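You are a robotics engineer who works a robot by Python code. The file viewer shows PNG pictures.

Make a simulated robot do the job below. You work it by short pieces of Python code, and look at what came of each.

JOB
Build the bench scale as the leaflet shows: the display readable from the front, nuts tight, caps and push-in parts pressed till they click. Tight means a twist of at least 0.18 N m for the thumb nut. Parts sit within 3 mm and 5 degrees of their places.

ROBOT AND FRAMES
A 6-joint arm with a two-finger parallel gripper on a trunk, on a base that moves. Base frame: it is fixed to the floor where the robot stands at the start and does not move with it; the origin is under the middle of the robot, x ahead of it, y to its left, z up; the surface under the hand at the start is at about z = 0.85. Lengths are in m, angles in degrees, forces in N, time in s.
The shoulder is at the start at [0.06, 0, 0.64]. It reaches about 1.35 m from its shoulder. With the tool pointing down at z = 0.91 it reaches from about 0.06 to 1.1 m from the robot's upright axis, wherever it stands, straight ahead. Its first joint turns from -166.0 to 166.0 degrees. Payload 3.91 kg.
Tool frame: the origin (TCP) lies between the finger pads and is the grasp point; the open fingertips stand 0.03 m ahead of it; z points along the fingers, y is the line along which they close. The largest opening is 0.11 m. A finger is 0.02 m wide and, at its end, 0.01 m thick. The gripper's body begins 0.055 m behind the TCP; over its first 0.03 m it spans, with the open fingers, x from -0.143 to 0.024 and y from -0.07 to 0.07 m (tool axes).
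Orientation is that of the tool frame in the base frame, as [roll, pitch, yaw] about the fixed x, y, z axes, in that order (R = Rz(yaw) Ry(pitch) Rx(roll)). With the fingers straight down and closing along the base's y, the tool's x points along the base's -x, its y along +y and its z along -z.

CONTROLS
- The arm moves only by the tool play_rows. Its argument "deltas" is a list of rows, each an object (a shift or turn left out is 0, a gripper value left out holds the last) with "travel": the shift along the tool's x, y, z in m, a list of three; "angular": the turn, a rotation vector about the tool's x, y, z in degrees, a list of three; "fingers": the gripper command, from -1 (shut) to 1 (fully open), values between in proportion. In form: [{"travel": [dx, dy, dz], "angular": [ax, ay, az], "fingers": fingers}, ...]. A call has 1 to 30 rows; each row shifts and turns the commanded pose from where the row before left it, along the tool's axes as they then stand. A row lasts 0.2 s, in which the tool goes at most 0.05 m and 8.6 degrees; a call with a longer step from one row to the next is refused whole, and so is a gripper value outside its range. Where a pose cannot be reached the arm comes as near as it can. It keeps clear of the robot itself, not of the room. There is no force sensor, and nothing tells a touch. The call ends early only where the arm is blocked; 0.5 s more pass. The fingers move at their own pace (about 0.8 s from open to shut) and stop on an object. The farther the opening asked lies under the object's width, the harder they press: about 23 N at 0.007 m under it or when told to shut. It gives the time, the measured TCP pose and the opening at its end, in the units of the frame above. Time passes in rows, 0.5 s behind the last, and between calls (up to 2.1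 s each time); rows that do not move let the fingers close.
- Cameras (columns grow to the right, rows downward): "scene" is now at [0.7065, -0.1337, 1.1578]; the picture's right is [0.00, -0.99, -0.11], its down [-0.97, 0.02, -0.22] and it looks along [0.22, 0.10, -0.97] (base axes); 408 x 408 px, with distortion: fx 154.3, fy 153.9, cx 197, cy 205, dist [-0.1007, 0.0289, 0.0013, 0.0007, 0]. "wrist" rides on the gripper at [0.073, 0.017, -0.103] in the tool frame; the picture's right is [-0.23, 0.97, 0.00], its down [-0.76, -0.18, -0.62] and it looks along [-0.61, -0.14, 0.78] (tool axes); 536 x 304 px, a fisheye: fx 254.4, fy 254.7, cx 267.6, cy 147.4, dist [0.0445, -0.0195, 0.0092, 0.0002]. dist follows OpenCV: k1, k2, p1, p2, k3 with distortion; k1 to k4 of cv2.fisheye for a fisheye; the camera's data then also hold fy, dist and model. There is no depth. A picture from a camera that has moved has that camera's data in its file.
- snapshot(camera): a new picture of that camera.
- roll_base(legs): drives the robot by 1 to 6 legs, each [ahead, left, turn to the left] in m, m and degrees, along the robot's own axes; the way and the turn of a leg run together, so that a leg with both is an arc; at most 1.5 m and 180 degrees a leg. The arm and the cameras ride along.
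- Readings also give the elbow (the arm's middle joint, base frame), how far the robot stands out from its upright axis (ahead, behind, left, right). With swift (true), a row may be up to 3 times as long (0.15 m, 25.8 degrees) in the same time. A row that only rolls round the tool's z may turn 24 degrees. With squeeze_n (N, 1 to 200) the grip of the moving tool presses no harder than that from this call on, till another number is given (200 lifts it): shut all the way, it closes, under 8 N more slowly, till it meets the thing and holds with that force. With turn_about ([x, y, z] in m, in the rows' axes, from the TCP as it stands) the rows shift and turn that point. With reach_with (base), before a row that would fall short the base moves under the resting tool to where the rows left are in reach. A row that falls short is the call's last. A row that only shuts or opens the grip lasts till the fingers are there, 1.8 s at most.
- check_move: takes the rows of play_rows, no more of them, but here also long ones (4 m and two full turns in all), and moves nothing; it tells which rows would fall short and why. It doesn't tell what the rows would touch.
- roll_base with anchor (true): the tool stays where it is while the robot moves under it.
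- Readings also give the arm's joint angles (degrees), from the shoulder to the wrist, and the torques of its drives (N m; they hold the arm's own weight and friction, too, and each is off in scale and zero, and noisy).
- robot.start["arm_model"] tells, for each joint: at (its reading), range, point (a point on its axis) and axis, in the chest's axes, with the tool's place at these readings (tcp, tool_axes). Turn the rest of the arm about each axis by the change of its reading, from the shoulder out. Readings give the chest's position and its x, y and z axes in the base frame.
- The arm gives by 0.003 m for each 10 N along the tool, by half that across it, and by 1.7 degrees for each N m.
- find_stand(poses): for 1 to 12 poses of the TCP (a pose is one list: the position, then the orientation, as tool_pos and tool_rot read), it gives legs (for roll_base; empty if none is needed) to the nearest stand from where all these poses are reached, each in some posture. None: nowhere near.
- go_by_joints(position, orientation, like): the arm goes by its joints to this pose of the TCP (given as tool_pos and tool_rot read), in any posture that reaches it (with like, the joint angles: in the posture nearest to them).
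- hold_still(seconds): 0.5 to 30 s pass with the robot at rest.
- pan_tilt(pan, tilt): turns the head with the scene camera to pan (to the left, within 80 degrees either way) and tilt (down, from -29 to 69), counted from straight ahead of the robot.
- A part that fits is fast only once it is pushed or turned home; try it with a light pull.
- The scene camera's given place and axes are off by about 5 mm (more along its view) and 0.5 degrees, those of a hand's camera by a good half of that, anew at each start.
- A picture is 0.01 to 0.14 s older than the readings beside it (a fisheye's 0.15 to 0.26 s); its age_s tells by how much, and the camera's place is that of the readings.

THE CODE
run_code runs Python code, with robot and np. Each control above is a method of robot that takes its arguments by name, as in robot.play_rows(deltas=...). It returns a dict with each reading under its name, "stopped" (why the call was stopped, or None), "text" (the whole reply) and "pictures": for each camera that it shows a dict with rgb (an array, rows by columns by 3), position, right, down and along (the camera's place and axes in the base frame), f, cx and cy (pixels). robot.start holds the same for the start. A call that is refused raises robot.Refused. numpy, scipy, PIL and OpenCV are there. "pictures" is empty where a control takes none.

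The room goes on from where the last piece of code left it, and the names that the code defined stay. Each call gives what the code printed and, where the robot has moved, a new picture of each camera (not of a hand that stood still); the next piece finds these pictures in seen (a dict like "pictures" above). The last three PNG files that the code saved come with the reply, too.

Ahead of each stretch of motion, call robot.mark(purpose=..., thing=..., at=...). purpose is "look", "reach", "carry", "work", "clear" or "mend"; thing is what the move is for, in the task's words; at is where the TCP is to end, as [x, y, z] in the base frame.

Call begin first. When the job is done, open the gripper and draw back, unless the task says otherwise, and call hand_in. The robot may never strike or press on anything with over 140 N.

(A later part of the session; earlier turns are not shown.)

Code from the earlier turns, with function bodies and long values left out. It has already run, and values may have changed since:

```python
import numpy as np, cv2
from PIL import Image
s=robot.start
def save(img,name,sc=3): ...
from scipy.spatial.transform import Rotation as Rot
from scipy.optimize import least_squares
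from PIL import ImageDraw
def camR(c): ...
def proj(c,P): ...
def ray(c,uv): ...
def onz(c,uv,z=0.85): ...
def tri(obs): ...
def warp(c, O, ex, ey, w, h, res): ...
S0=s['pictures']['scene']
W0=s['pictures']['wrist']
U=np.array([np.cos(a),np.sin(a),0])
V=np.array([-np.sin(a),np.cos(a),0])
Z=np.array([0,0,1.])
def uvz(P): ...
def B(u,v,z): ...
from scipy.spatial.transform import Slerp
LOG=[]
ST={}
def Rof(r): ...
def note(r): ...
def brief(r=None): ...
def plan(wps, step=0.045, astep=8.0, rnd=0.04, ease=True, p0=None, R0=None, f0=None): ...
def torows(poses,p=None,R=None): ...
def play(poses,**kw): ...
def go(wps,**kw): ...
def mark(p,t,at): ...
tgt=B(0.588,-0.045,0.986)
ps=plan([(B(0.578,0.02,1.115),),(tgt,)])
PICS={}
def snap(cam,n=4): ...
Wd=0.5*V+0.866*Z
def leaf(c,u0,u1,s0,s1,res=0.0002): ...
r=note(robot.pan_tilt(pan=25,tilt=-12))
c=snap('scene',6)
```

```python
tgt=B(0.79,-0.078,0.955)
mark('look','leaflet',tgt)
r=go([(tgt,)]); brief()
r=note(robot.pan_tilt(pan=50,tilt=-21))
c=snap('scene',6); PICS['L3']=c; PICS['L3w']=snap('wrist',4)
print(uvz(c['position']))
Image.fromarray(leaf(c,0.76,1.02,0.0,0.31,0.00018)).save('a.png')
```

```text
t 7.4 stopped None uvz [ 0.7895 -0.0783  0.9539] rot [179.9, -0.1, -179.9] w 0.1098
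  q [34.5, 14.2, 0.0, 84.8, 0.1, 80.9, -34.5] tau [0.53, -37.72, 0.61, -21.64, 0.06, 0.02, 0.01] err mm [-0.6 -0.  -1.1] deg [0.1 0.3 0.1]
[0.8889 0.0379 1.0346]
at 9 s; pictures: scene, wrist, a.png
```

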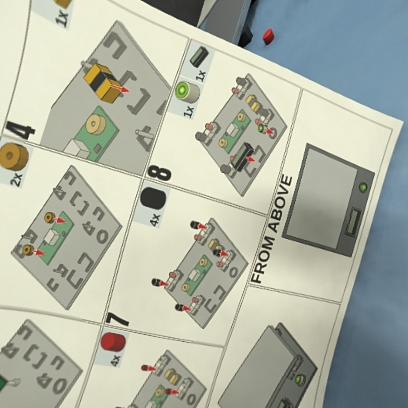

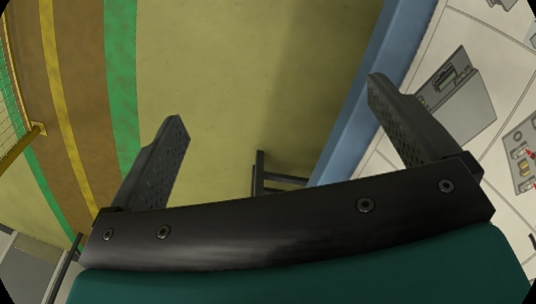

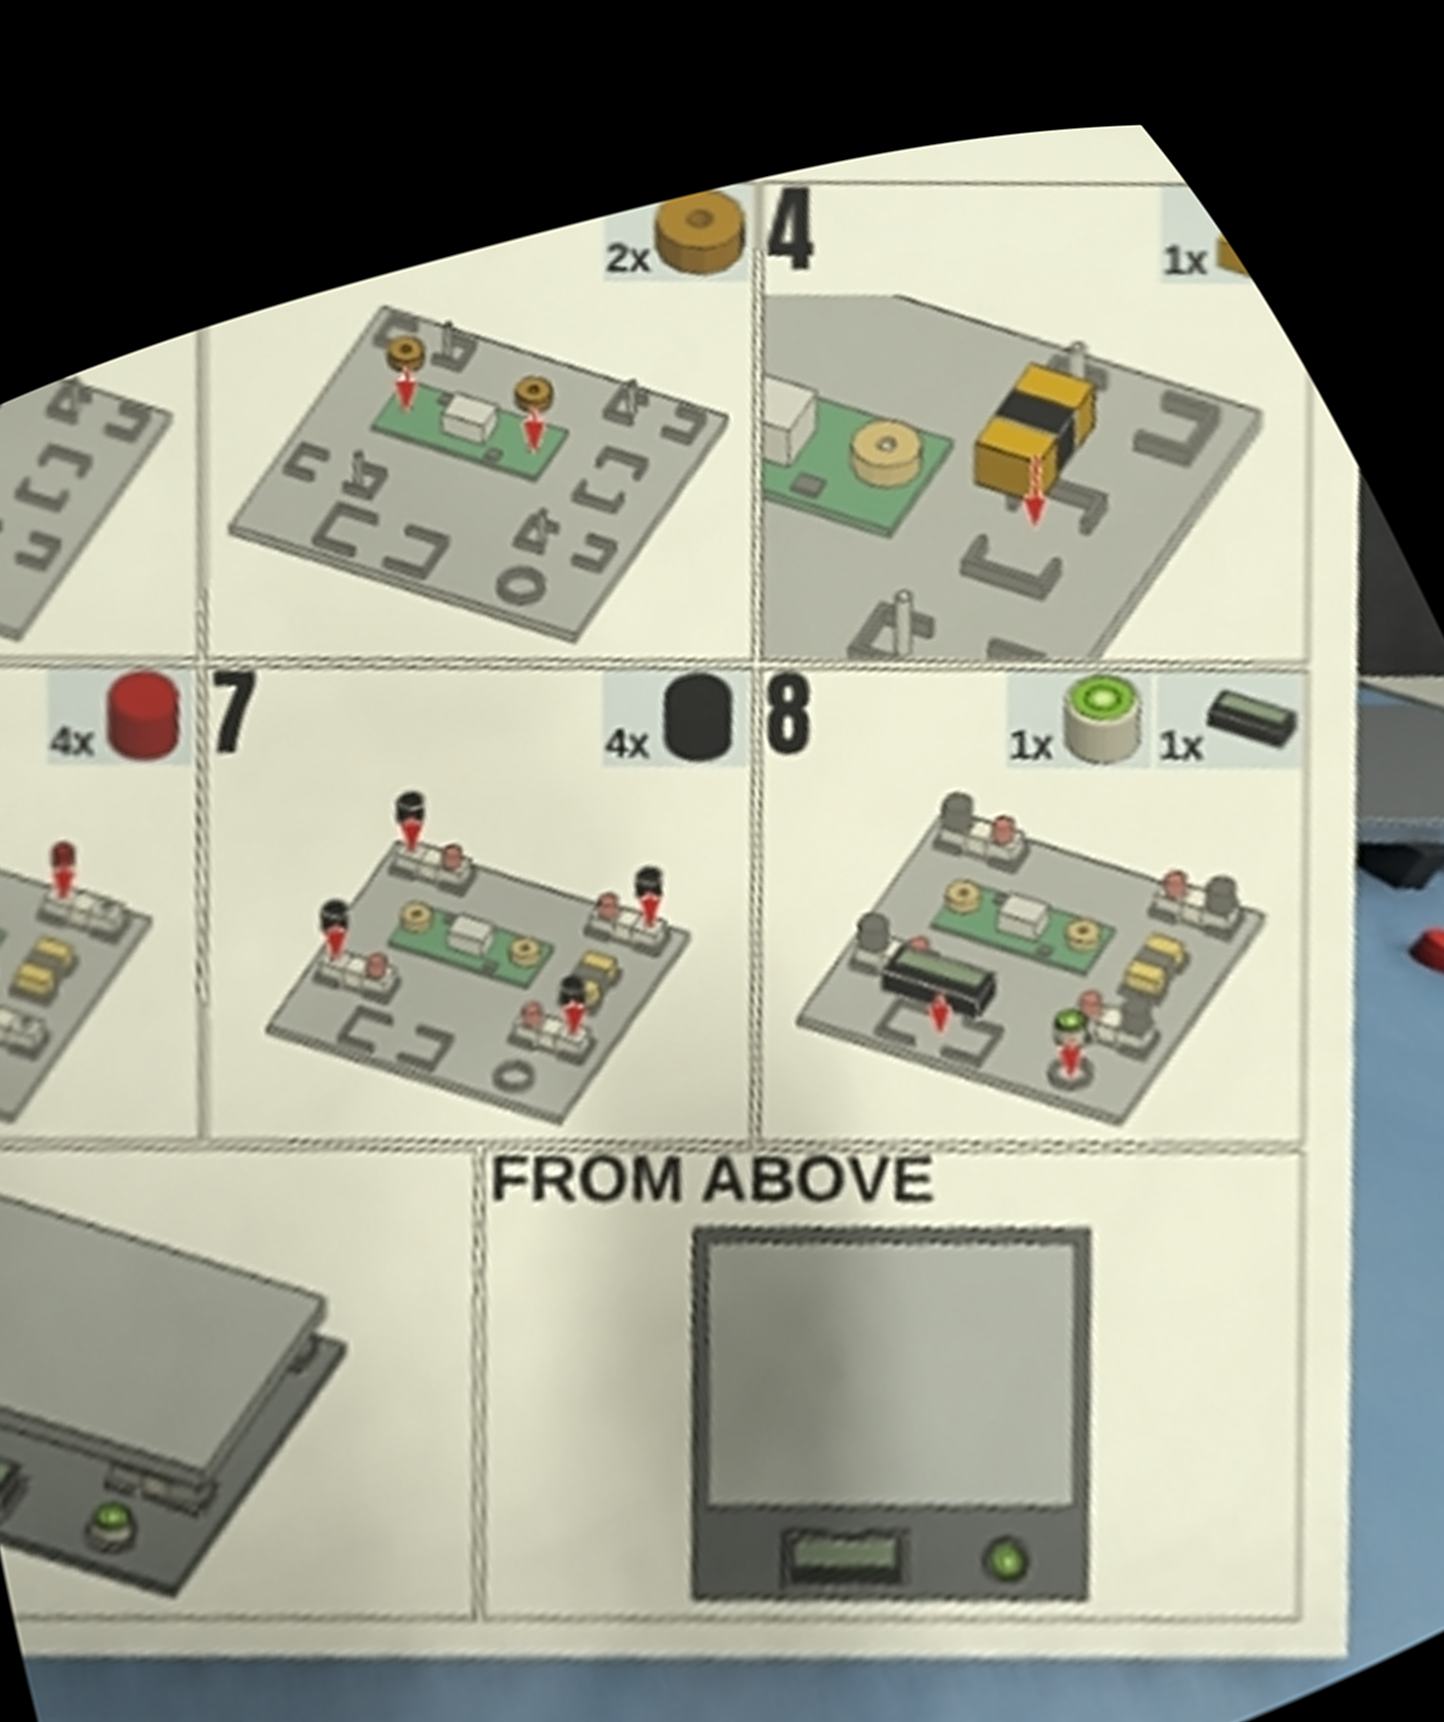

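```python
Image.fromarray(leaf(c,0.895,1.0,0.10,0.195,0.00008)).save('a.png')
Image.fromarray(leaf(c,0.87,0.98,0.015,0.10,0.00008)).save('b.png')
save(S0['rgb'][200:310,40:160],'c.png',10)
```

```text
at 9 s; pictures: a.png, b.png, c.png
```

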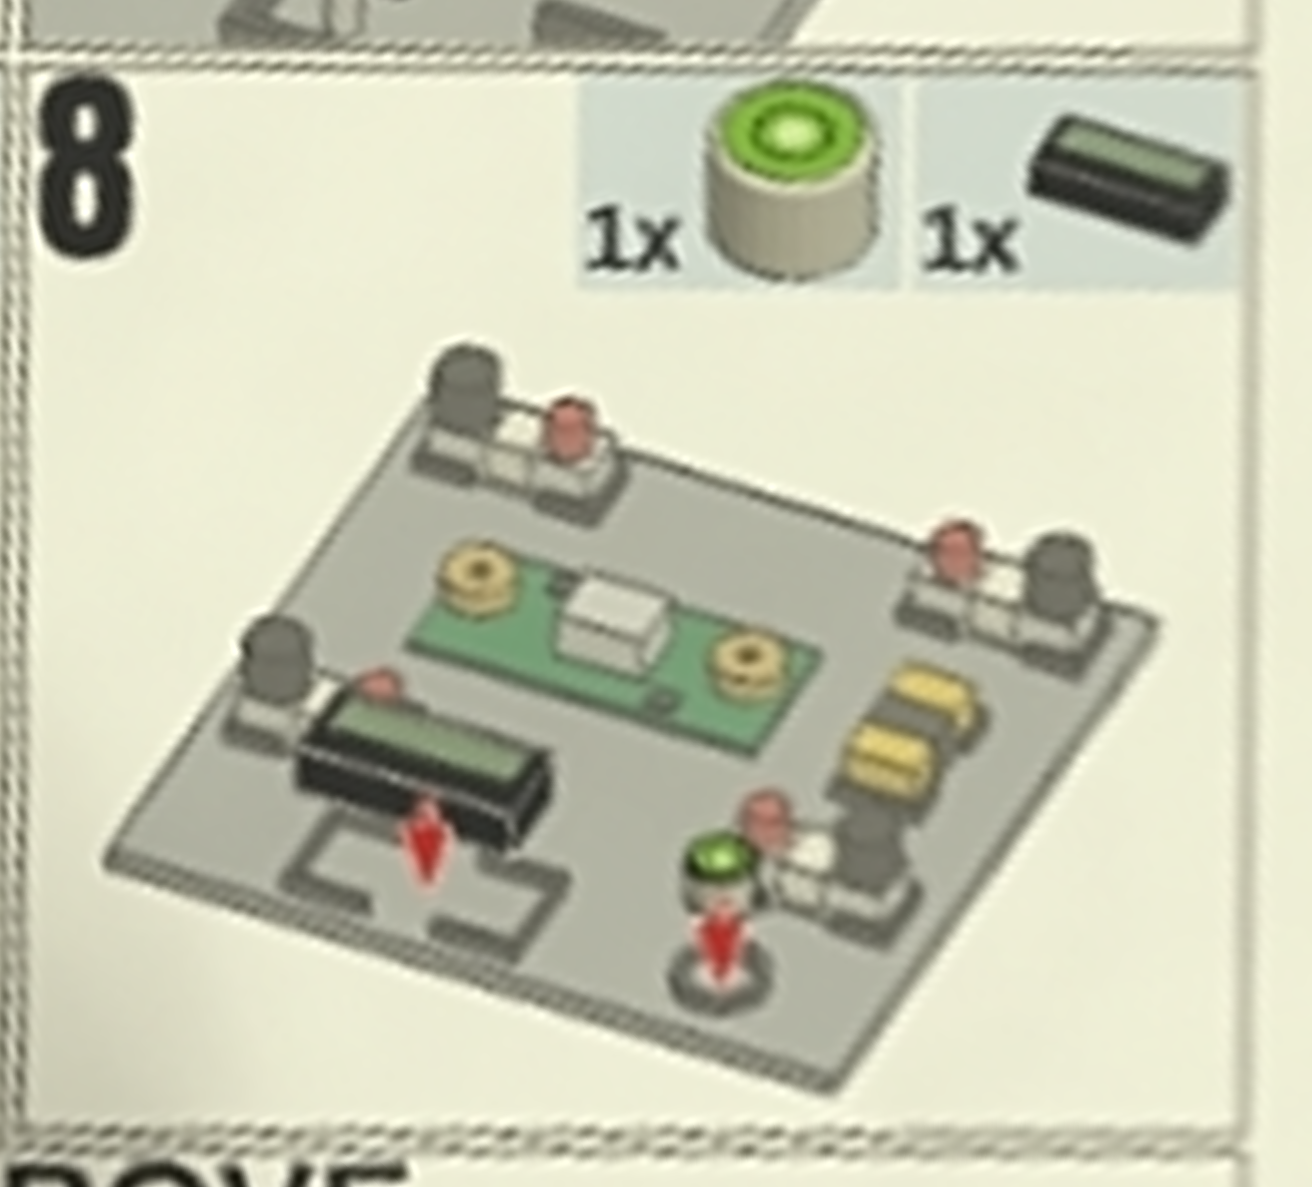

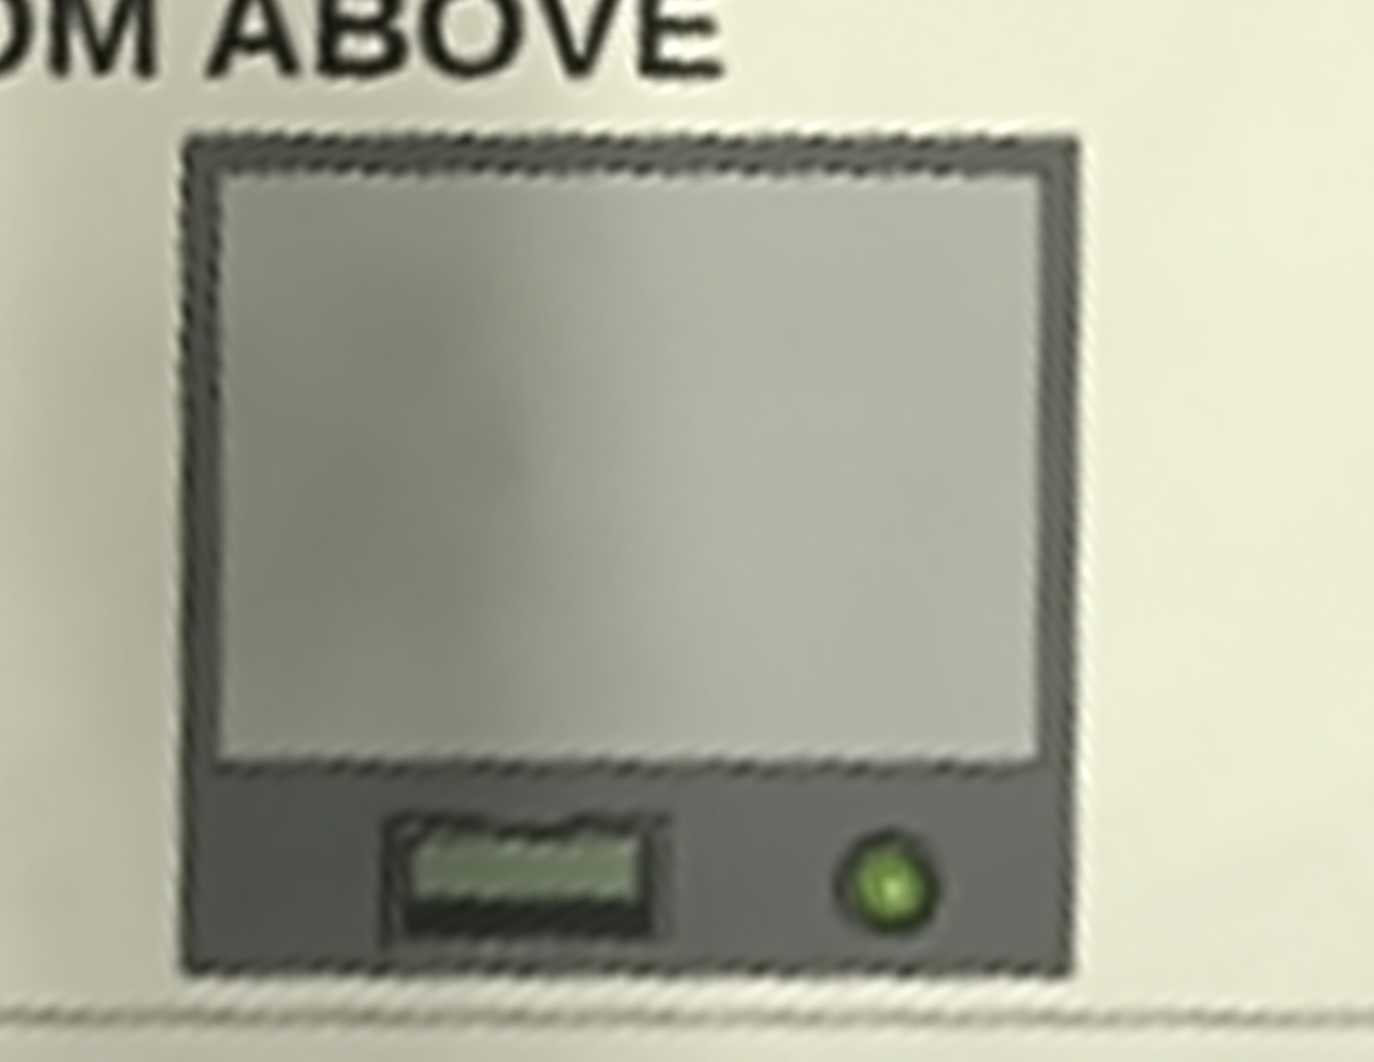

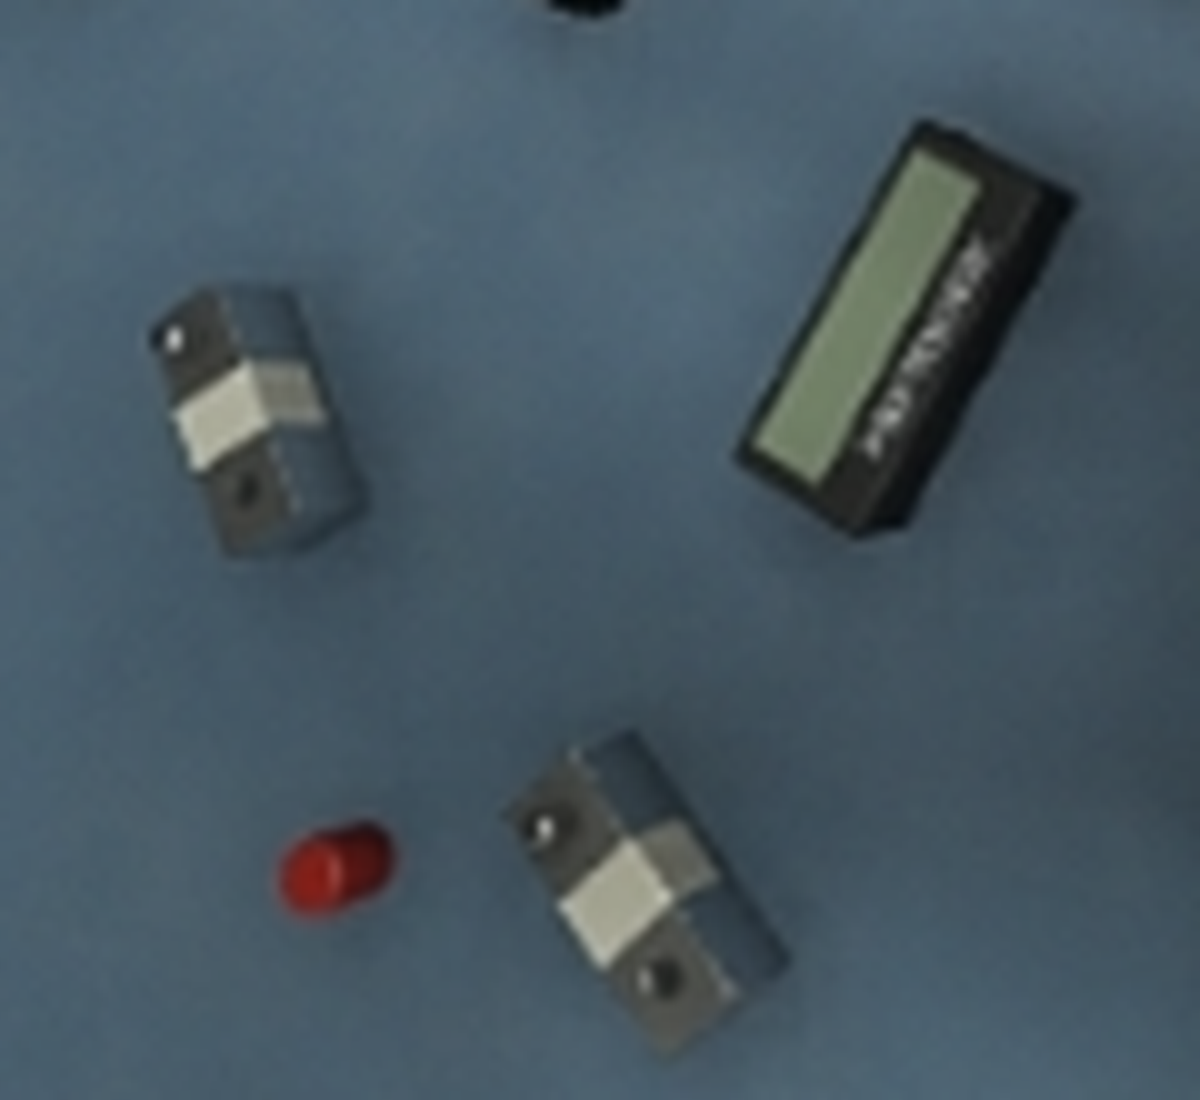

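```python
print('leg',uvz(onz(PICS['L3w'],[(261,151),(257,195),(305,181)],0.03)))
AM=s['arm_model']
def fk(q,r=None,chest=None):
    # joint points and axes in the base frame
    if chest is None:
        r=r or ST['r']; C=np.array(r['chest axes']).T; c0=np.array(r['chest position'])
    else: c0,C=chest
    pts=np.array(AM['point']+[AM['tcp']],float); ax=np.array(AM['axis'],float); T=np.array(AM['tool_axes'],float).T
    for i in range(7):
        if i==2: continue
        Rm=Rot.from_rotvec(ax[i]/np.linalg.norm(ax[i])*np.radians(q[i]-AM['at'][i])).as_matrix()
        pts[i+1:]=(pts[i+1:]-pts[i])@Rm.T+pts[i]; ax[i+1:]=ax[i+1:]@Rm.T; T=Rm@T
    return pts@C.T+c0, ax@C.T, C@T
r=note(robot.pan_tilt(pan=80,tilt=48))
c=snap('scene',3); PICS['arm']=c
pts,ax,T=fk(r['joint angles']); print(uvz(pts), uvz(r['tool_pos']), uvz(r['elbow']))
im=Image.fromarray(c['rgb']).resize((1224,1224),Image.LANCZOS); d=ImageDraw.Draw(im)
for t in np.arange(0.05,0.56,0.05):
    p=proj(c,pts[5]-ax[4]*t)*3+1; d.ellipse([p[0]-3,p[1]-3,p[0]+3,p[1]+3],fill=(255,0,0)); d.text((p[0]+5,p[1]),'%.2f'%t,fill=(255,255,0))
for t in np.arange(0,1.01,0.1):
    p=proj(c,pts[1]+(pts[3]-pts[1])*t)*3+1; d.ellipse([p[0]-3,p[1]-3,p[0]+3,p[1]+3],fill=(0,255,255))
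im.save('a.png')
```

```text
leg [[1.5419 0.0636 0.03  ]
 [1.8882 0.1136 0.03  ]
 [1.7039 0.3611 0.03  ]]
[[ 0.0548  0.0264  0.4903]
 [ 0.0551  0.0263  0.6403]
 [ 0.0986  0.0199  0.8126]
 [ 0.2444 -0.0013  1.2033]
 [ 0.4227 -0.0271  1.2212]
 [ 0.7864 -0.0795  1.1624]
 [ 0.7865 -0.0793  1.0924]
 [ 0.7868 -0.079   0.9574]] [ 0.7897 -0.0785  0.9541] [ 0.2418 -0.0024  1.2023]
at 10 s; pictures: scene, wrist, a.png
```

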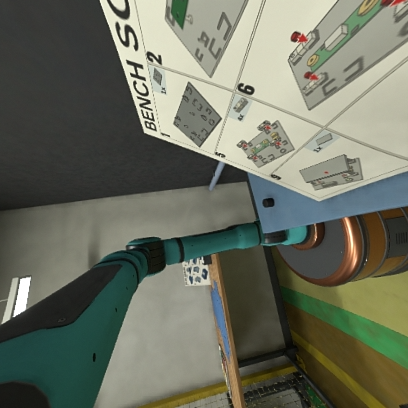

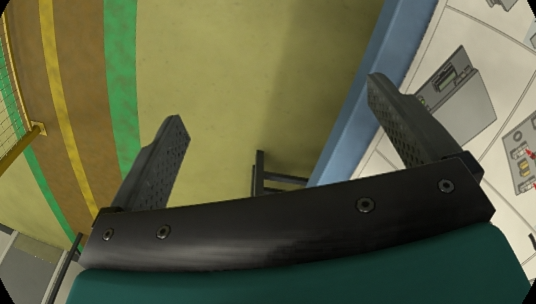

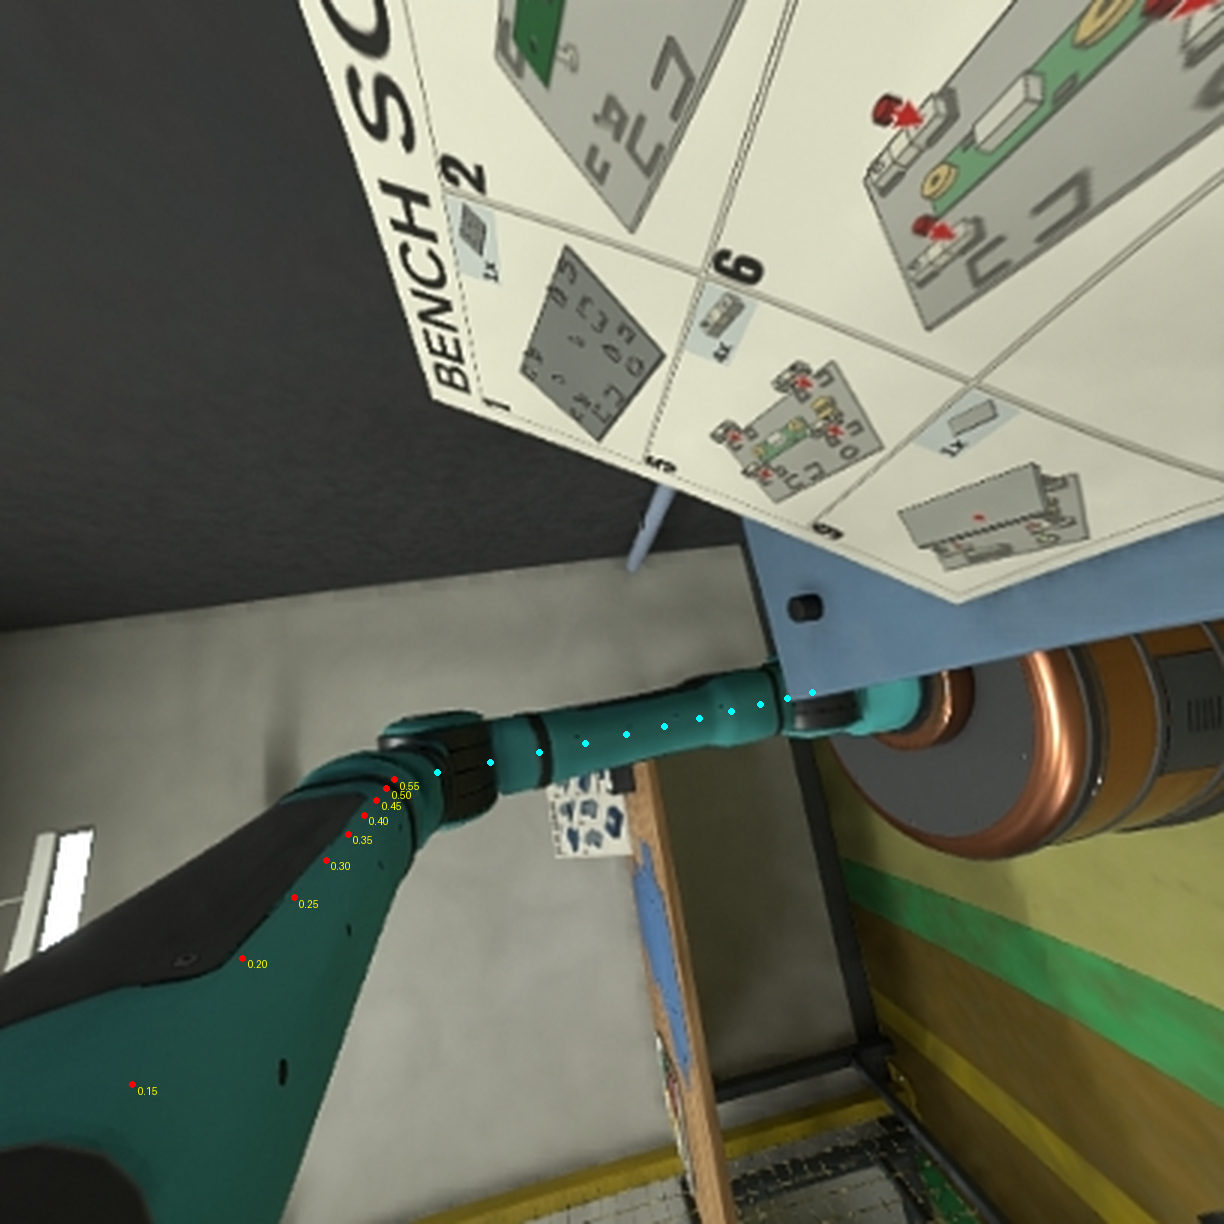

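```python
def linedist(c,uv,p,a):
    r_=ray(c,uv); n=np.cross(r_,a); n/=np.linalg.norm(n)
    t=np.linalg.lstsq(np.stack([r_,-a],1),p-c['position'],rcond=None)[0]
    return round(abs((p-c['position'])@n),4),round(t[1],3)
for uv in [(0,975),(150,885),(280,805),(280,1222),(330,1060),(385,910),(412,860)]:
    print('fore',uv,linedist(c,(np.array(uv)-1)/3,pts[5],-ax[4]/np.linalg.norm(ax[4])))
a_=(pts[3]-pts[1])/np.linalg.norm(pts[3]-pts[1])
for uv in [(520,717),(520,792),(640,695),(640,762),(740,672),(740,745)]:
    print('upper',uv,linedist(c,(np.array(uv)-1)/3,pts[1],a_))
print('leaflet top-left',tri([(c,(np.array((433,398))-1)/3),(PICS['L1'],(11.5,328.5))]), uvz(tri([(c,(np.array((433,398))-1)/3),(PICS['L1'],(11.5,328.5))])[0]))
print('leaflet bottom-left',uvz(tri([(c,(np.array((958,603))-1)/3),(PICS['L2'],(233,317))])[0]))
print('table corner',uvz(onz(c,(np.array((790,697))-1)/3,0.845)))
print('bumper',uvz(tri([(c,(np.array((795,608))-1)/3),(PICS['L2'],(160,394))])[0]))
```

```text
fore (0, 975) (np.float64(0.0403), np.float64(0.14))
fore (150, 885) (np.float64(0.0401), np.float64(0.182))
fore (280, 805) (np.float64(0.0405), np.float64(0.287))
fore (280, 1222) (np.float64(0.0454), np.float64(0.125))
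fore (330, 1060) (np.float64(0.0423), np.float64(0.165))
fore (385, 910) (np.float64(0.0413), np.float64(0.264))
fore (412, 860) (np.float64(0.0459), np.float64(0.335))
upper (520, 717) (np.float64(0.0454), np.float64(0.493))
upper (520, 792) (np.float64(0.0393), np.float64(0.508))
upper (640, 695) (np.float64(0.047), np.float64(0.326))
upper (640, 762) (np.float64(0.038), np.float64(0.348))
upper (740, 672) (np.float64(0.0544), np.float64(0.147))
upper (740, 745) (np.float64(0.0496), np.float64(0.183))
leaflet top-left (array([ 0.6153, -0.1064,  1.107 ]), [2.2, 2.2]) [0.5988 0.1772 1.107 ]
leaflet bottom-left [0.5978 0.042  0.8748]
table corner [0.3592 0.0177 0.845 ]
bumper [0.5206 0.0679 0.9123]
at 10 s; pictures: none, as the robot has not moved
```

```python
def intool(c,r): R=Rof(r); return R.T@(c['position']-np.array(r['tool_pos'])), np.degrees(Rot.from_matrix(R.T@camR(c)).as_rotvec())
print(intool(W0,s))
for i in range(3):
    r=robot.snapshot(camera='wrist'); print(list(r.keys()) if i==0 else '', r.get('tool_pos'),r.get('tool_rot'),r['pictures']['wrist']['position'],r['pictures']['wrist']['along'],r.get('joint angles'),r.get('robot x, y, heading'),r.get('chest position'),r.get('time'))
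print(intool(r['pictures']['wrist'],ST['r']))
for r in LOG:
    pts,ax,T=fk(r['joint angles'],r); print(r['tool_pos'],r['tool_rot'],np.round((pts[7]-r['tool_pos'])*1000,1),r['robot x, y, heading'],r['chest position'])
print(r['text'])
```

```text
(array([ 0.0731,  0.0164, -0.0996]), array([-27.1859, -34.4196,  98.7454]))
['stopped', 'text', 'taken', 'pictures'] None None [ 0.6001 -0.4018  1.0565] [ 0.6061 -0.1414 -0.7827] None None None None
 None None [ 0.6001 -0.4018  1.0565] [ 0.6061 -0.1414 -0.7827] None None None None
 None None [ 0.6001 -0.4018  1.0565] [ 0.6061 -0.1414 -0.7827] None None None None
(array([ 0.0731,  0.0188, -0.1024]), array([-27.2294, -34.6095,  98.7296]))
[0.5775, -0.1425, 1.1136] [-180.0, 0.2, -180.0] [-3.5  1.   1.7] [0.0006, -0.003, 0.1] [0.0614, 0.0005, 0.6398]
[0.5043, -0.3008, 0.9863] [179.9, 0.1, -180.0] [-2.8  1.2  2.7] [0.0006, -0.003, 0.1] [0.0612, 0.0002, 0.6398]
[0.5043, -0.3009, 0.9863] [179.9, 0.1, -180.0] [-2.7  1.3  2.7] [0.0006, -0.003, 0.1] [0.0613, 0.0002, 0.6398]
[0.5043, -0.3008, 0.9862] [179.9, 0.1, -180.0] [-2.7  1.2  2.8] [0.0006, -0.003, 0.1] [0.0613, 0.0002, 0.6398]
[0.6731, -0.42, 0.9539] [179.9, -0.1, -179.9] [-2.9  0.8  3.3] [0.0006, -0.003, 0.1] [0.0627, -0.0011, 0.6395]
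[0.6732, -0.4203, 0.9542] [179.9, 0.0, -179.9] [-2.8  0.9  3.1] [0.0006, -0.003, 0.1] [0.0626, -0.0011, 0.6396]
[0.6732, -0.4203, 0.9541] [179.9, 0.0, -179.9] [-2.9  0.9  3.3] [0.0006, -0.003, 0.1] [0.0626, -0.0011, 0.6396]
time: 10.5
tool_pos: [0.6732, -0.4203, 0.9541]
tool_rot: [179.9, 0.0, -179.9]
grip_width: 0.1098
joint angles: [34.5, 14.2, 0.0, 84.8, 0.1, 80.8, -34.6]
joint torques: [0.33, -38.54, 0.71, -21.28, 0.16, 0.14, 0.03]
elbow: [0.2157, -0.1093, 1.2023]
robot x, y, heading: [0.0006, -0.003, 0.1]
stands out: [0.77, 0.305, 0.305, 0.49]
chest position: [0.0626, -0.0011, 0.6396]
chest axes: [[1.0, 0.0, -0.0036], [0.0, 1.0, 0.0019], [0.0036, -0.0019, 1.0]]
head pan, tilt: [80.1, 48.0]
at 10 s; pictures: none, as the robot has not moved
```

```python
ZT=0.845
def chest_of(u,v,h):
    # h: heading in the bench frame (deg)
    H=Rot.from_euler('z',h-26.3,degrees=True).as_matrix()
    return B(u,v,0)+H@np.array([0.061,0.003,0.64]),H
def Rdown(hd,tilt=0,tdir=None):
    # tool down, head (tool -x) pointing to bench angle hd; tool z leaned by tilt towards bench angle tdir
    R=Rot.from_euler('z',hd-26.3,degrees=True).as_matrix()@np.diag([-1.,1,-1])
    if tilt:
        t=np.radians((hd if tdir is None else tdir)-26.3); R=Rot.from_rotvec(np.radians(tilt)*np.array([np.sin(t),-np.cos(t),0])).as_matrix()@R
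    return R
def ik(p,R,ch,q0=None):
    c0,C=ch; w=C.T@(p-0.205*R[:,2]-c0)
    if q0 is None:
        q1=-np.degrees(np.arctan2(w[1],w[0])); hx=C.T@(-R[:,0]); q6=np.degrees(np.arctan2(hx[1],hx[0]))
        q0=[q1,20,0,70,0,85,((-q6-q1)+180)%360-180]
    idx=[0,1,3,4,5,6]
    def f(x):
        q=np.zeros(7); q[idx]=x; pts,ax,T=fk(q,chest=ch)
        return np.r_[pts[7]-p,0.2*Rot.from_matrix(T@R.T).as_rotvec()]
    lo=np.array([AM['range'][i][0] for i in idx]); hi=np.array([AM['range'][i][1] for i in idx])
    o=least_squares(f,np.clip(np.array(q0,float)[idx],lo+.1,hi-.1),bounds=(lo,hi),x_scale=50,max_nfev=60)
    q=np.zeros(7); q[idx]=o.x
    return q,np.linalg.norm(o.fun)
LEAF=dict(u0=0.585,u1=1.005,v0=0.04,z0=0.845,L=0.312,t=0.010)
def boxd(P,lo,hi): 
    d=np.maximum(np.maximum(lo-P,P-hi),0); return np.linalg.norm(d,axis=-1)
def envd(P):
    Q=uvz(P); dv=Q[:,1]-LEAF['v0']; dz=Q[:,2]-LEAF['z0']
    L=np.stack([Q[:,0],0.5*dv+0.866*dz,0.866*dv-0.5*dz],1)
    dl=boxd(L,np.array([LEAF['u0'],0,0]),np.array([LEAF['u1'],LEAF['L'],LEAF['t']]))
    dt=boxd(Q,np.array([0.365,0.01,0.78]),np.array([1.65,0.675,ZT]))
    dw=0.775-Q[:,1]
    return dl,dt,dw
def body(q,ch):
    pts,ax,T=fk(q,chest=ch); o={}
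    seg=lambda a,b,n=25: a+(b-a)*np.linspace(0,1,n)[:,None]
    o['upper']=(seg(pts[1],pts[3]),0.052); o['elbow']=(seg(pts[3],pts[4]),0.06); o['fore']=(seg(pts[4],pts[5]),0.044)
    o['wrist']=(np.r_[seg(pts[5]-ax[5]*0.012,pts[5]+ax[5]*0.012,3),seg(pts[5],pts[6],4)],0.048)
    g=np.array([[x,y,z] for x in np.linspace(-0.03,0.03,3) for y in np.linspace(-0.07,0.07,8) for z in np.linspace(-0.14,-0.055,5)])
    o['grip']=(g@T.T+pts[7],0.003)
    o['head']=(np.array([[-0.11,0,-0.127],[-0.11,0,-0.09],[-0.06,0,-0.14]])@T.T+pts[7],0.048)
    o['wcam']=(np.array([[0.075,0.017,-0.11]])@T.T+pts[7],0.03)
    return o
def clear(q,ch):
    best={}
    for k,(P,rad) in body(q,ch).items():
        for nm,d in zip(('leaf','table','wall'),envd(P)):
            m=d.min()-rad
            if nm not in best or m<best[nm][0]: best[nm]=(m,k)
    return best
def rep(p,R,ch,q0=None):
    q,e=ik(p,R,ch,q0); b=clear(q,ch)
    return ('UNREACH ' if e>0.001 else '')+' '.join('%s %d %s'%(k,v[0]*1000,v[1]) for k,v in b.items())+' q2 %d q3 %d q6 %d'%(q[1],q[3],q[6])
T_={'pcb pick':(1.09,0.25,0.882,0),'pcb':(0.84,0.455,0.895,5),'studR':(0.895,0.46,0.896,100),'studL':(0.785,0.45,0.896,100),'cellFR':(0.94,0.38,0.888,5),'capFR':(0.92,0.38,0.905,5),'cellBR':(0.925,0.535,0.888,5),'level':(0.945,0.335,0.89,30),'cellBL':(0.765,0.52,0.888,5),'cellFL':(0.78,0.37,0.888,5)}
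for st in [(1.15,-0.33,100),(1.35,-0.33,110),(1.5,-0.33,120),(1.6,-0.33,130),(1.7,-0.3,140)]:
    print(st); ch=chest_of(*st)
    for k,(u,v,z,hd) in T_.items(): print('   ',k,rep(B(u,v,z),Rdown(hd),ch))
```

```text
(1.15, -0.33, 100)
    pcb pick leaf 40 wrist table 79 head wall 451 grip q2 -4 q3 115 q6 95
    pcb leaf 6 fore table 92 head wall 244 grip q2 19 q3 84 q6 107
    studR leaf 10 fore table 93 head wall 158 head q2 18 q3 85 q6 8
    studL leaf 3 fore table 93 head wall 168 head q2 21 q3 81 q6 15
    cellFR leaf -6 fore table 85 head wall 319 grip q2 9 q3 98 q6 101
    capFR leaf 4 fore table 102 head wall 319 grip q2 10 q3 96 q6 103
    cellBR leaf -2 elbow table 85 head wall 164 grip q2 24 q3 77 q6 99
    level leaf -16 fore table 87 head wall 336 head q2 5 q3 103 q6 77
    cellBL leaf -20 elbow table 85 head wall 179 grip q2 29 q3 70 q6 110
    cellFL leaf -9 fore table 85 head wall 329 grip q2 14 q3 91 q6 113
(1.35, -0.33, 110)
    pcb pick leaf 39 wrist table 79 head wall 451 grip q2 0 q3 110 q6 114
    pcb leaf -12 fore table 92 head wall 244 grip q2 29 q3 69 q6 118
    studR leaf 8 fore table 93 head wall 158 head q2 26 q3 73 q6 20
    studL leaf -22 fore table 87 upper wall 168 head q2 32 q3 64 q6 26
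    cellFR leaf 2 fore table 85 head wall 319 grip q2 17 q3 87 q6 115
    capFR leaf 3 fore table 102 head wall 319 grip q2 18 q3 85 q6 116
    cellBR leaf 27 elbow table 71 upper wall 164 grip q2 32 q3 65 q6 111
    level leaf -12 fore table 87 head wall 336 head q2 13 q3 93 q6 91
    cellBL leaf -60 elbow table 35 upper wall 179 grip q2 41 q3 49 q6 120
    cellFL leaf -20 fore table 85 head wall 329 grip q2 25 q3 75 q6 125
(1.5, -0.33, 120)
    pcb pick leaf 39 wrist table 79 head wall 451 grip q2 7 q3 102 q6 125
    pcb leaf -6 fore table 57 upper wall 244 grip q2 40 q3 50 q6 125
    studR leaf 25 fore table 74 upper wall 158 head q2 36 q3 57 q6 27
    studL leaf -26 fore table 32 upper wall 168 head q2 45 q3 40 q6 33
    cellFR leaf 17 fore table 85 head wall 319 grip q2 25 q3 75 q6 123
    capFR leaf 10 fore table 102 head wall 319 grip q2 27 q3 71 q6 124
    cellBR leaf 68 elbow table 31 upper wall 164 grip q2 42 q3 48 q6 118
    level leaf -2 fore table 87 head wall 336 head q2 21 q3 81 q6 100
    cellBL UNREACH leaf 33 elbow table -52 upper wall 185 grip q2 62 q3 9 q6 126
    cellFL leaf -44 fore table 85 head wall 329 grip q2 37 q3 56 q6 131
(1.6, -0.33, 130)
    pcb pick leaf 39 wrist table 79 head wall 451 grip q2 13 q3 94 q6 131
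    pcb leaf 31 fore table -8 upper wall 244 grip q2 53 q3 26 q6 129
    studR leaf 46 fore table 33 upper wall 158 head q2 45 q3 41 q6 31
    studL UNREACH leaf 15 elbow table -52 upper wall 178 head q2 62 q3 9 q6 36
    cellFR leaf 27 fore table 85 head wall 319 grip q2 33 q3 64 q6 127
    capFR leaf 17 fore table 101 upper wall 319 grip q2 34 q3 59 q6 128
    cellBR leaf 102 elbow table -32 upper wall 164 grip q2 54 q3 25 q6 122
    level leaf 5 fore table 87 head wall 336 head q2 28 q3 70 q6 104
    cellBL UNREACH leaf 42 elbow table -52 upper wall 212 grip q2 63 q3 9 q6 129
    cellFL leaf -41 fore table 36 upper wall 329 grip q2 49 q3 35 q6 134
(1.7, -0.3, 140)
    pcb pick leaf 40 wrist table 79 head wall 451 grip q2 17 q3 88 q6 137
    pcb UNREACH leaf 70 fore table -52 upper wall 258 grip q2 62 q3 9 q6 133
    studR leaf 94 fore table -52 upper wall 159 head q2 61 q3 9 q6 36
    studL UNREACH leaf 48 fore table -52 upper wall 200 head q2 62 q3 9 q6 40
    cellFR leaf 43 fore table 68 upper wall 319 grip q2 39 q3 53 q6 132
    capFR leaf 31 fore table 58 upper wall 319 grip q2 41 q3 47 q6 133
    cellBR UNREACH leaf 148 elbow table -52 upper wall 177 grip q2 62 q3 9 q6 127
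    level leaf 17 fore table 87 head wall 336 head q2 35 q3 60 q6 109
    cellBL UNREACH leaf 80 elbow table -52 upper wall 229 grip q2 64 q3 9 q6 133
    cellFL UNREACH leaf 6 fore table -52 upper wall 339 grip q2 62 q3 9 q6 138
at 10 s; pictures: none, as the robot has not moved
```

```python
REC=[]
def shot(tag,cams=('scene','wrist'),n=4):
    d={'tag':tag,'r':ST['r'],'cp':ST['cp'].copy(),'cR':ST['cR'].copy()}
    for cam in cams: d[cam]=snap(cam,n)
    REC.append(d); PICS[tag]=d; return d
tgt=B(0.64,-0.06,1.15)
mark('reach','circuit board',B(1.09,0.25,0.882))
r=go([(B(0.76,-0.085,1.03),),(tgt,)]); brief()
r=note(robot.pan_tilt(pan=10,tilt=-25))
d=shot('travel'); print(intool(d['wrist'],r))
save(d['scene']['rgb'],'a.png',3)
```

```text
t 12.6 stopped None uvz [ 0.6391 -0.061   1.1526] rot [179.9, 0.0, -179.9] w 0.1098
  q [34.9, 0.7, 0.0, 80.8, 0.1, 98.4, -34.9] tau [0.04, -24.94, 0.39, -20.28, 0.08, 0.14, 0.06] err mm [-1.3 -0.4  2.6] deg [0.1 0.2 0.1]
(array([ 0.072 ,  0.0173, -0.0991]), array([-27.4421, -34.6153,  98.8845]))
at 14 s; pictures: scene, wrist, a.png
```

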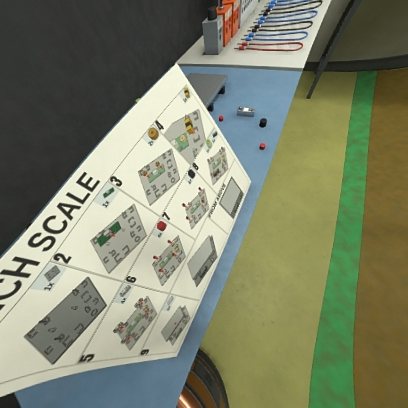

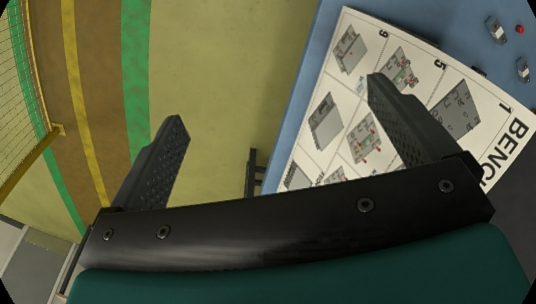

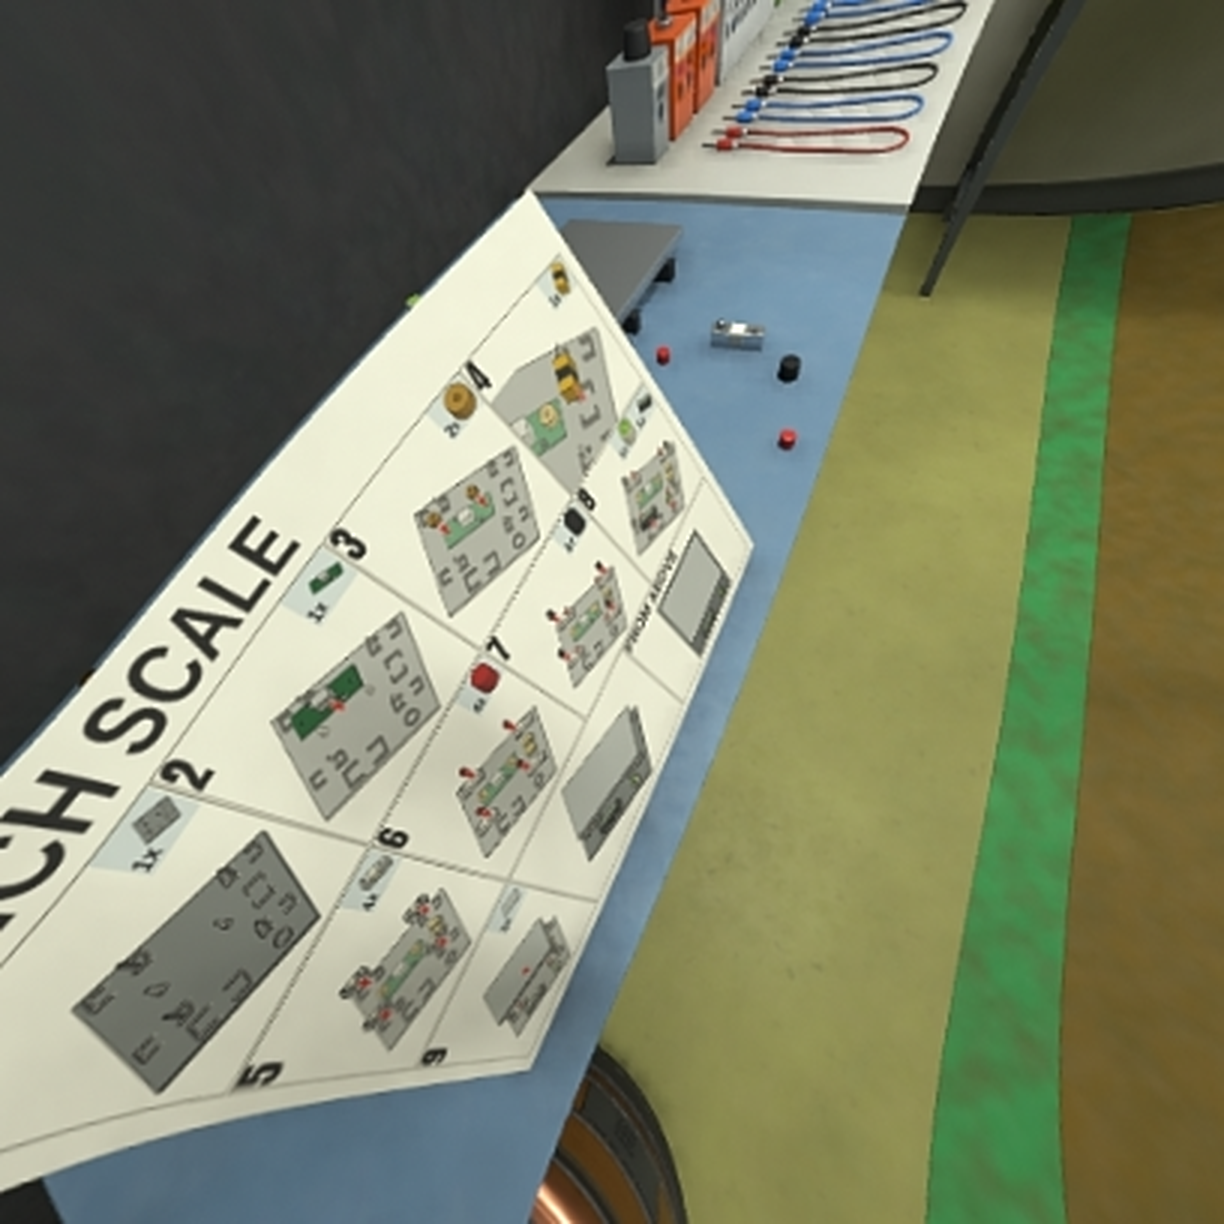

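```python
c=d['scene']; f3=lambda *p:(np.array(p,float)-1)/3
print('nb edge',uvz(onz(c,f3((535,195),(905,210)),ZT)))
print('device',uvz(onz(c,f3((615,162),(657,163)),ZT+0.01)),[uvz(onz(c,f3(636,22),z)) for z in (1.0,1.05)])
print('leg',uvz(onz(c,f3((925,296),(1100,212)),0)))
print('parts',uvz(onz(c,f3((737,338),(789,372),(787,441),(663,358)),ZT+0.005)))
def twist(p0,p1):
    # p=(u,v,heading in bench frame) -> leg
    th=np.radians(p1[2]-p0[2]); h=np.radians(p0[2]); dd=np.array([[np.cos(h),np.sin(h)],[-np.sin(h),np.cos(h)]])@(np.array(p1[:2])-p0[:2])
    if abs(th)>1e-6:
        Vm=np.array([[np.sin(th),-(1-np.cos(th))],[1-np.cos(th),np.sin(th)]])/th; dd=np.linalg.solve(Vm,dd)
    return [float(dd[0]),float(dd[1]),float(np.degrees(th))]
def simlegs(p0,legs,n=30):
    p=np.array(p0,float); out=[p.copy()]
    for a_,l_,t_ in legs:
        for i in range(n):
            h=np.radians(p[2]+t_/n/2); p+=np.array([(a_*np.cos(h)-l_*np.sin(h))/n,(a_*np.sin(h)+l_*np.cos(h))/n,t_/n]); out.append(p.copy())
    return np.array(out)
def basepose():
    x,y,h=ST['r']['robot x, y, heading']; q=uvz([x,y,0]); return np.array([q[0],q[1],h+26.3])
def checkdrive(legs,q=None):
    q=ST['r']['joint angles'] if q is None else q
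    tr=simlegs(basepose(),legs)
    db=boxd(tr[:,:2],np.array([0.365,0.01]),np.array([3.0,0.675]))-0.305
    cl=[clear(q,chest_of(*p)) for p in tr]
    print('end',tr[-1],'base-table',db.min().round(3),'base-wall',(0.775-tr[:,1].max()-0.305).round(3),'min v',tr[:,1].min().round(2),{k:min((round(x[k][0],3),x[k][1]) for x in cl) for k in cl[0]})
    hp=np.array([uvz(fk(q,chest=chest_of(*p))[0][7]) for p in tr[::6]]); print(hp[:,:2].round(2).tolist())
p0=basepose(); p1=(0.25,-0.35,38); p2=(1.5,-0.35,120)
legs=[twist(p0,p1),twist(p1,p2)]; print(legs); checkdrive(legs)
```

```text
nb edge [[1.6229 0.6328 0.845 ]
 [1.612  0.0168 0.845 ]]
device [[1.722  0.5132 0.855 ]
 [1.7164 0.4289 0.855 ]] [array([1.7674, 0.4781, 1.    ]), array([1.5269, 0.3673, 1.05  ])]
leg [[ 2.9373 -0.1627  0.    ]
 [ 3.5644 -0.67    0.    ]]
parts [[1.2781 0.1479 0.85  ]
 [1.2347 0.0758 0.85  ]
 [1.1337 0.0508 0.85  ]
 [1.222  0.2189 0.85  ]]
[[0.0247954770408359, -0.4270699072785183, 11.6], [0.26015199785371135, -1.33836600532101, 82.0]]
end [  1.5001  -0.35   120.    ] base-table 0.009 base-wall 0.472 min v -0.58 {'leaf': (np.float64(0.197), 'head'), 'table': (np.float64(0.188), 'upper'), 'wall': (np.float64(0.347), 'head')}
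[[0.63, -0.06], [0.68, -0.11], [0.73, -0.15], [0.78, -0.2], [0.83, -0.24], [0.88, -0.28], [1.06, -0.25], [1.23, -0.17], [1.37, -0.05], [1.47, 0.11], [1.52, 0.28]]
at 14 s; pictures: none, as the robot has not moved
```

```python
p1=(0.19,-0.40,38); p2=(1.5,-0.35,120)
legs=[twist(p0,p1),twist(p1,p2)]; checkdrive(legs)
def drive(legs,**kw):
    # keep the commanded tool pose fixed to the robot
    r0=ST['r']; r=note(robot.roll_base(legs=legs,**kw))
    if not kw.get('anchor'):
        def T(r): 
            x,y,h=r['robot x, y, heading']; return np.array([x,y,0.]),Rot.from_euler('z',h,degrees=True).as_matrix()
        a0,A0=T(r0); a1,A1=T(r)
        ST['cp']=a1+A1@A0.T@(ST['cp']-a0); ST['cR']=A1@A0.T@ST['cR']
    return r
mark('reach','circuit board',B(1.09,0.25,0.882))
r=drive(legs); brief(); print(basepose()); print(r['text'])
r=note(robot.pan_tilt(pan=25,tilt=0))
d=shot('F0'); print(intool(d['wrist'],r))
save(d['scene']['rgb'],'a.png',3); save(d['wrist']['rgb'],'b.png',3)
```

```text
end [  1.5001  -0.35   120.    ] base-table 0.038 base-wall 0.472 min v -0.62 {'leaf': (np.float64(0.197), 'head'), 'table': (np.float64(0.216), 'upper'), 'wall': (np.float64(0.347), 'head')}
[[0.63, -0.06], [0.67, -0.12], [0.7, -0.17], [0.74, -0.23], [0.78, -0.28], [0.82, -0.33], [1.02, -0.3], [1.2, -0.21], [1.36, -0.08], [1.46, 0.09], [1.52, 0.28]]
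t 23.7 stopped None uvz [1.5268 0.289  1.1515] rot [179.9, 0.0, -86.5] w 0.1098
  q [34.8, 0.7, 0.0, 80.8, 0.1, 98.4, -34.8] tau [0.85, -24.52, 0.26, -20.6, 0.09, 0.01, -0.02] err mm [ 7.2 -0.8  1.5] deg [-0.21  0.09 -0.2 ]
[  1.5037  -0.354  120.1   ]
time: 23.7
tool_pos: [1.4968, -0.4174, 1.1515]
tool_rot: [179.9, 0.0, -86.5]
grip_width: 0.1098
joint angles: [34.8, 0.7, 0.0, 80.8, 0.1, 98.4, -34.8]
joint torques: [0.85, -24.52, 0.26, -20.6, 0.09, 0.01, -0.02]
elbow: [1.2194, -0.8794, 1.232]
robot x, y, heading: [1.1912, -0.9836, 93.8]
stands out: [0.705, 0.305, 0.305, 0.407]
chest position: [1.1922, -0.9229, 0.6385]
chest axes: [[-0.0628, 0.998, -0.0028], [-0.998, -0.0628, 0.0016], [0.0014, 0.0029, 1.0]]
head pan, tilt: [10.0, -25.0]
cut short: leg 2
(array([ 0.0743,  0.0153, -0.1018]), array([-27.4371, -34.6246,  98.6594]))
at 25 s; pictures: scene, wrist, a.png, b.png
```

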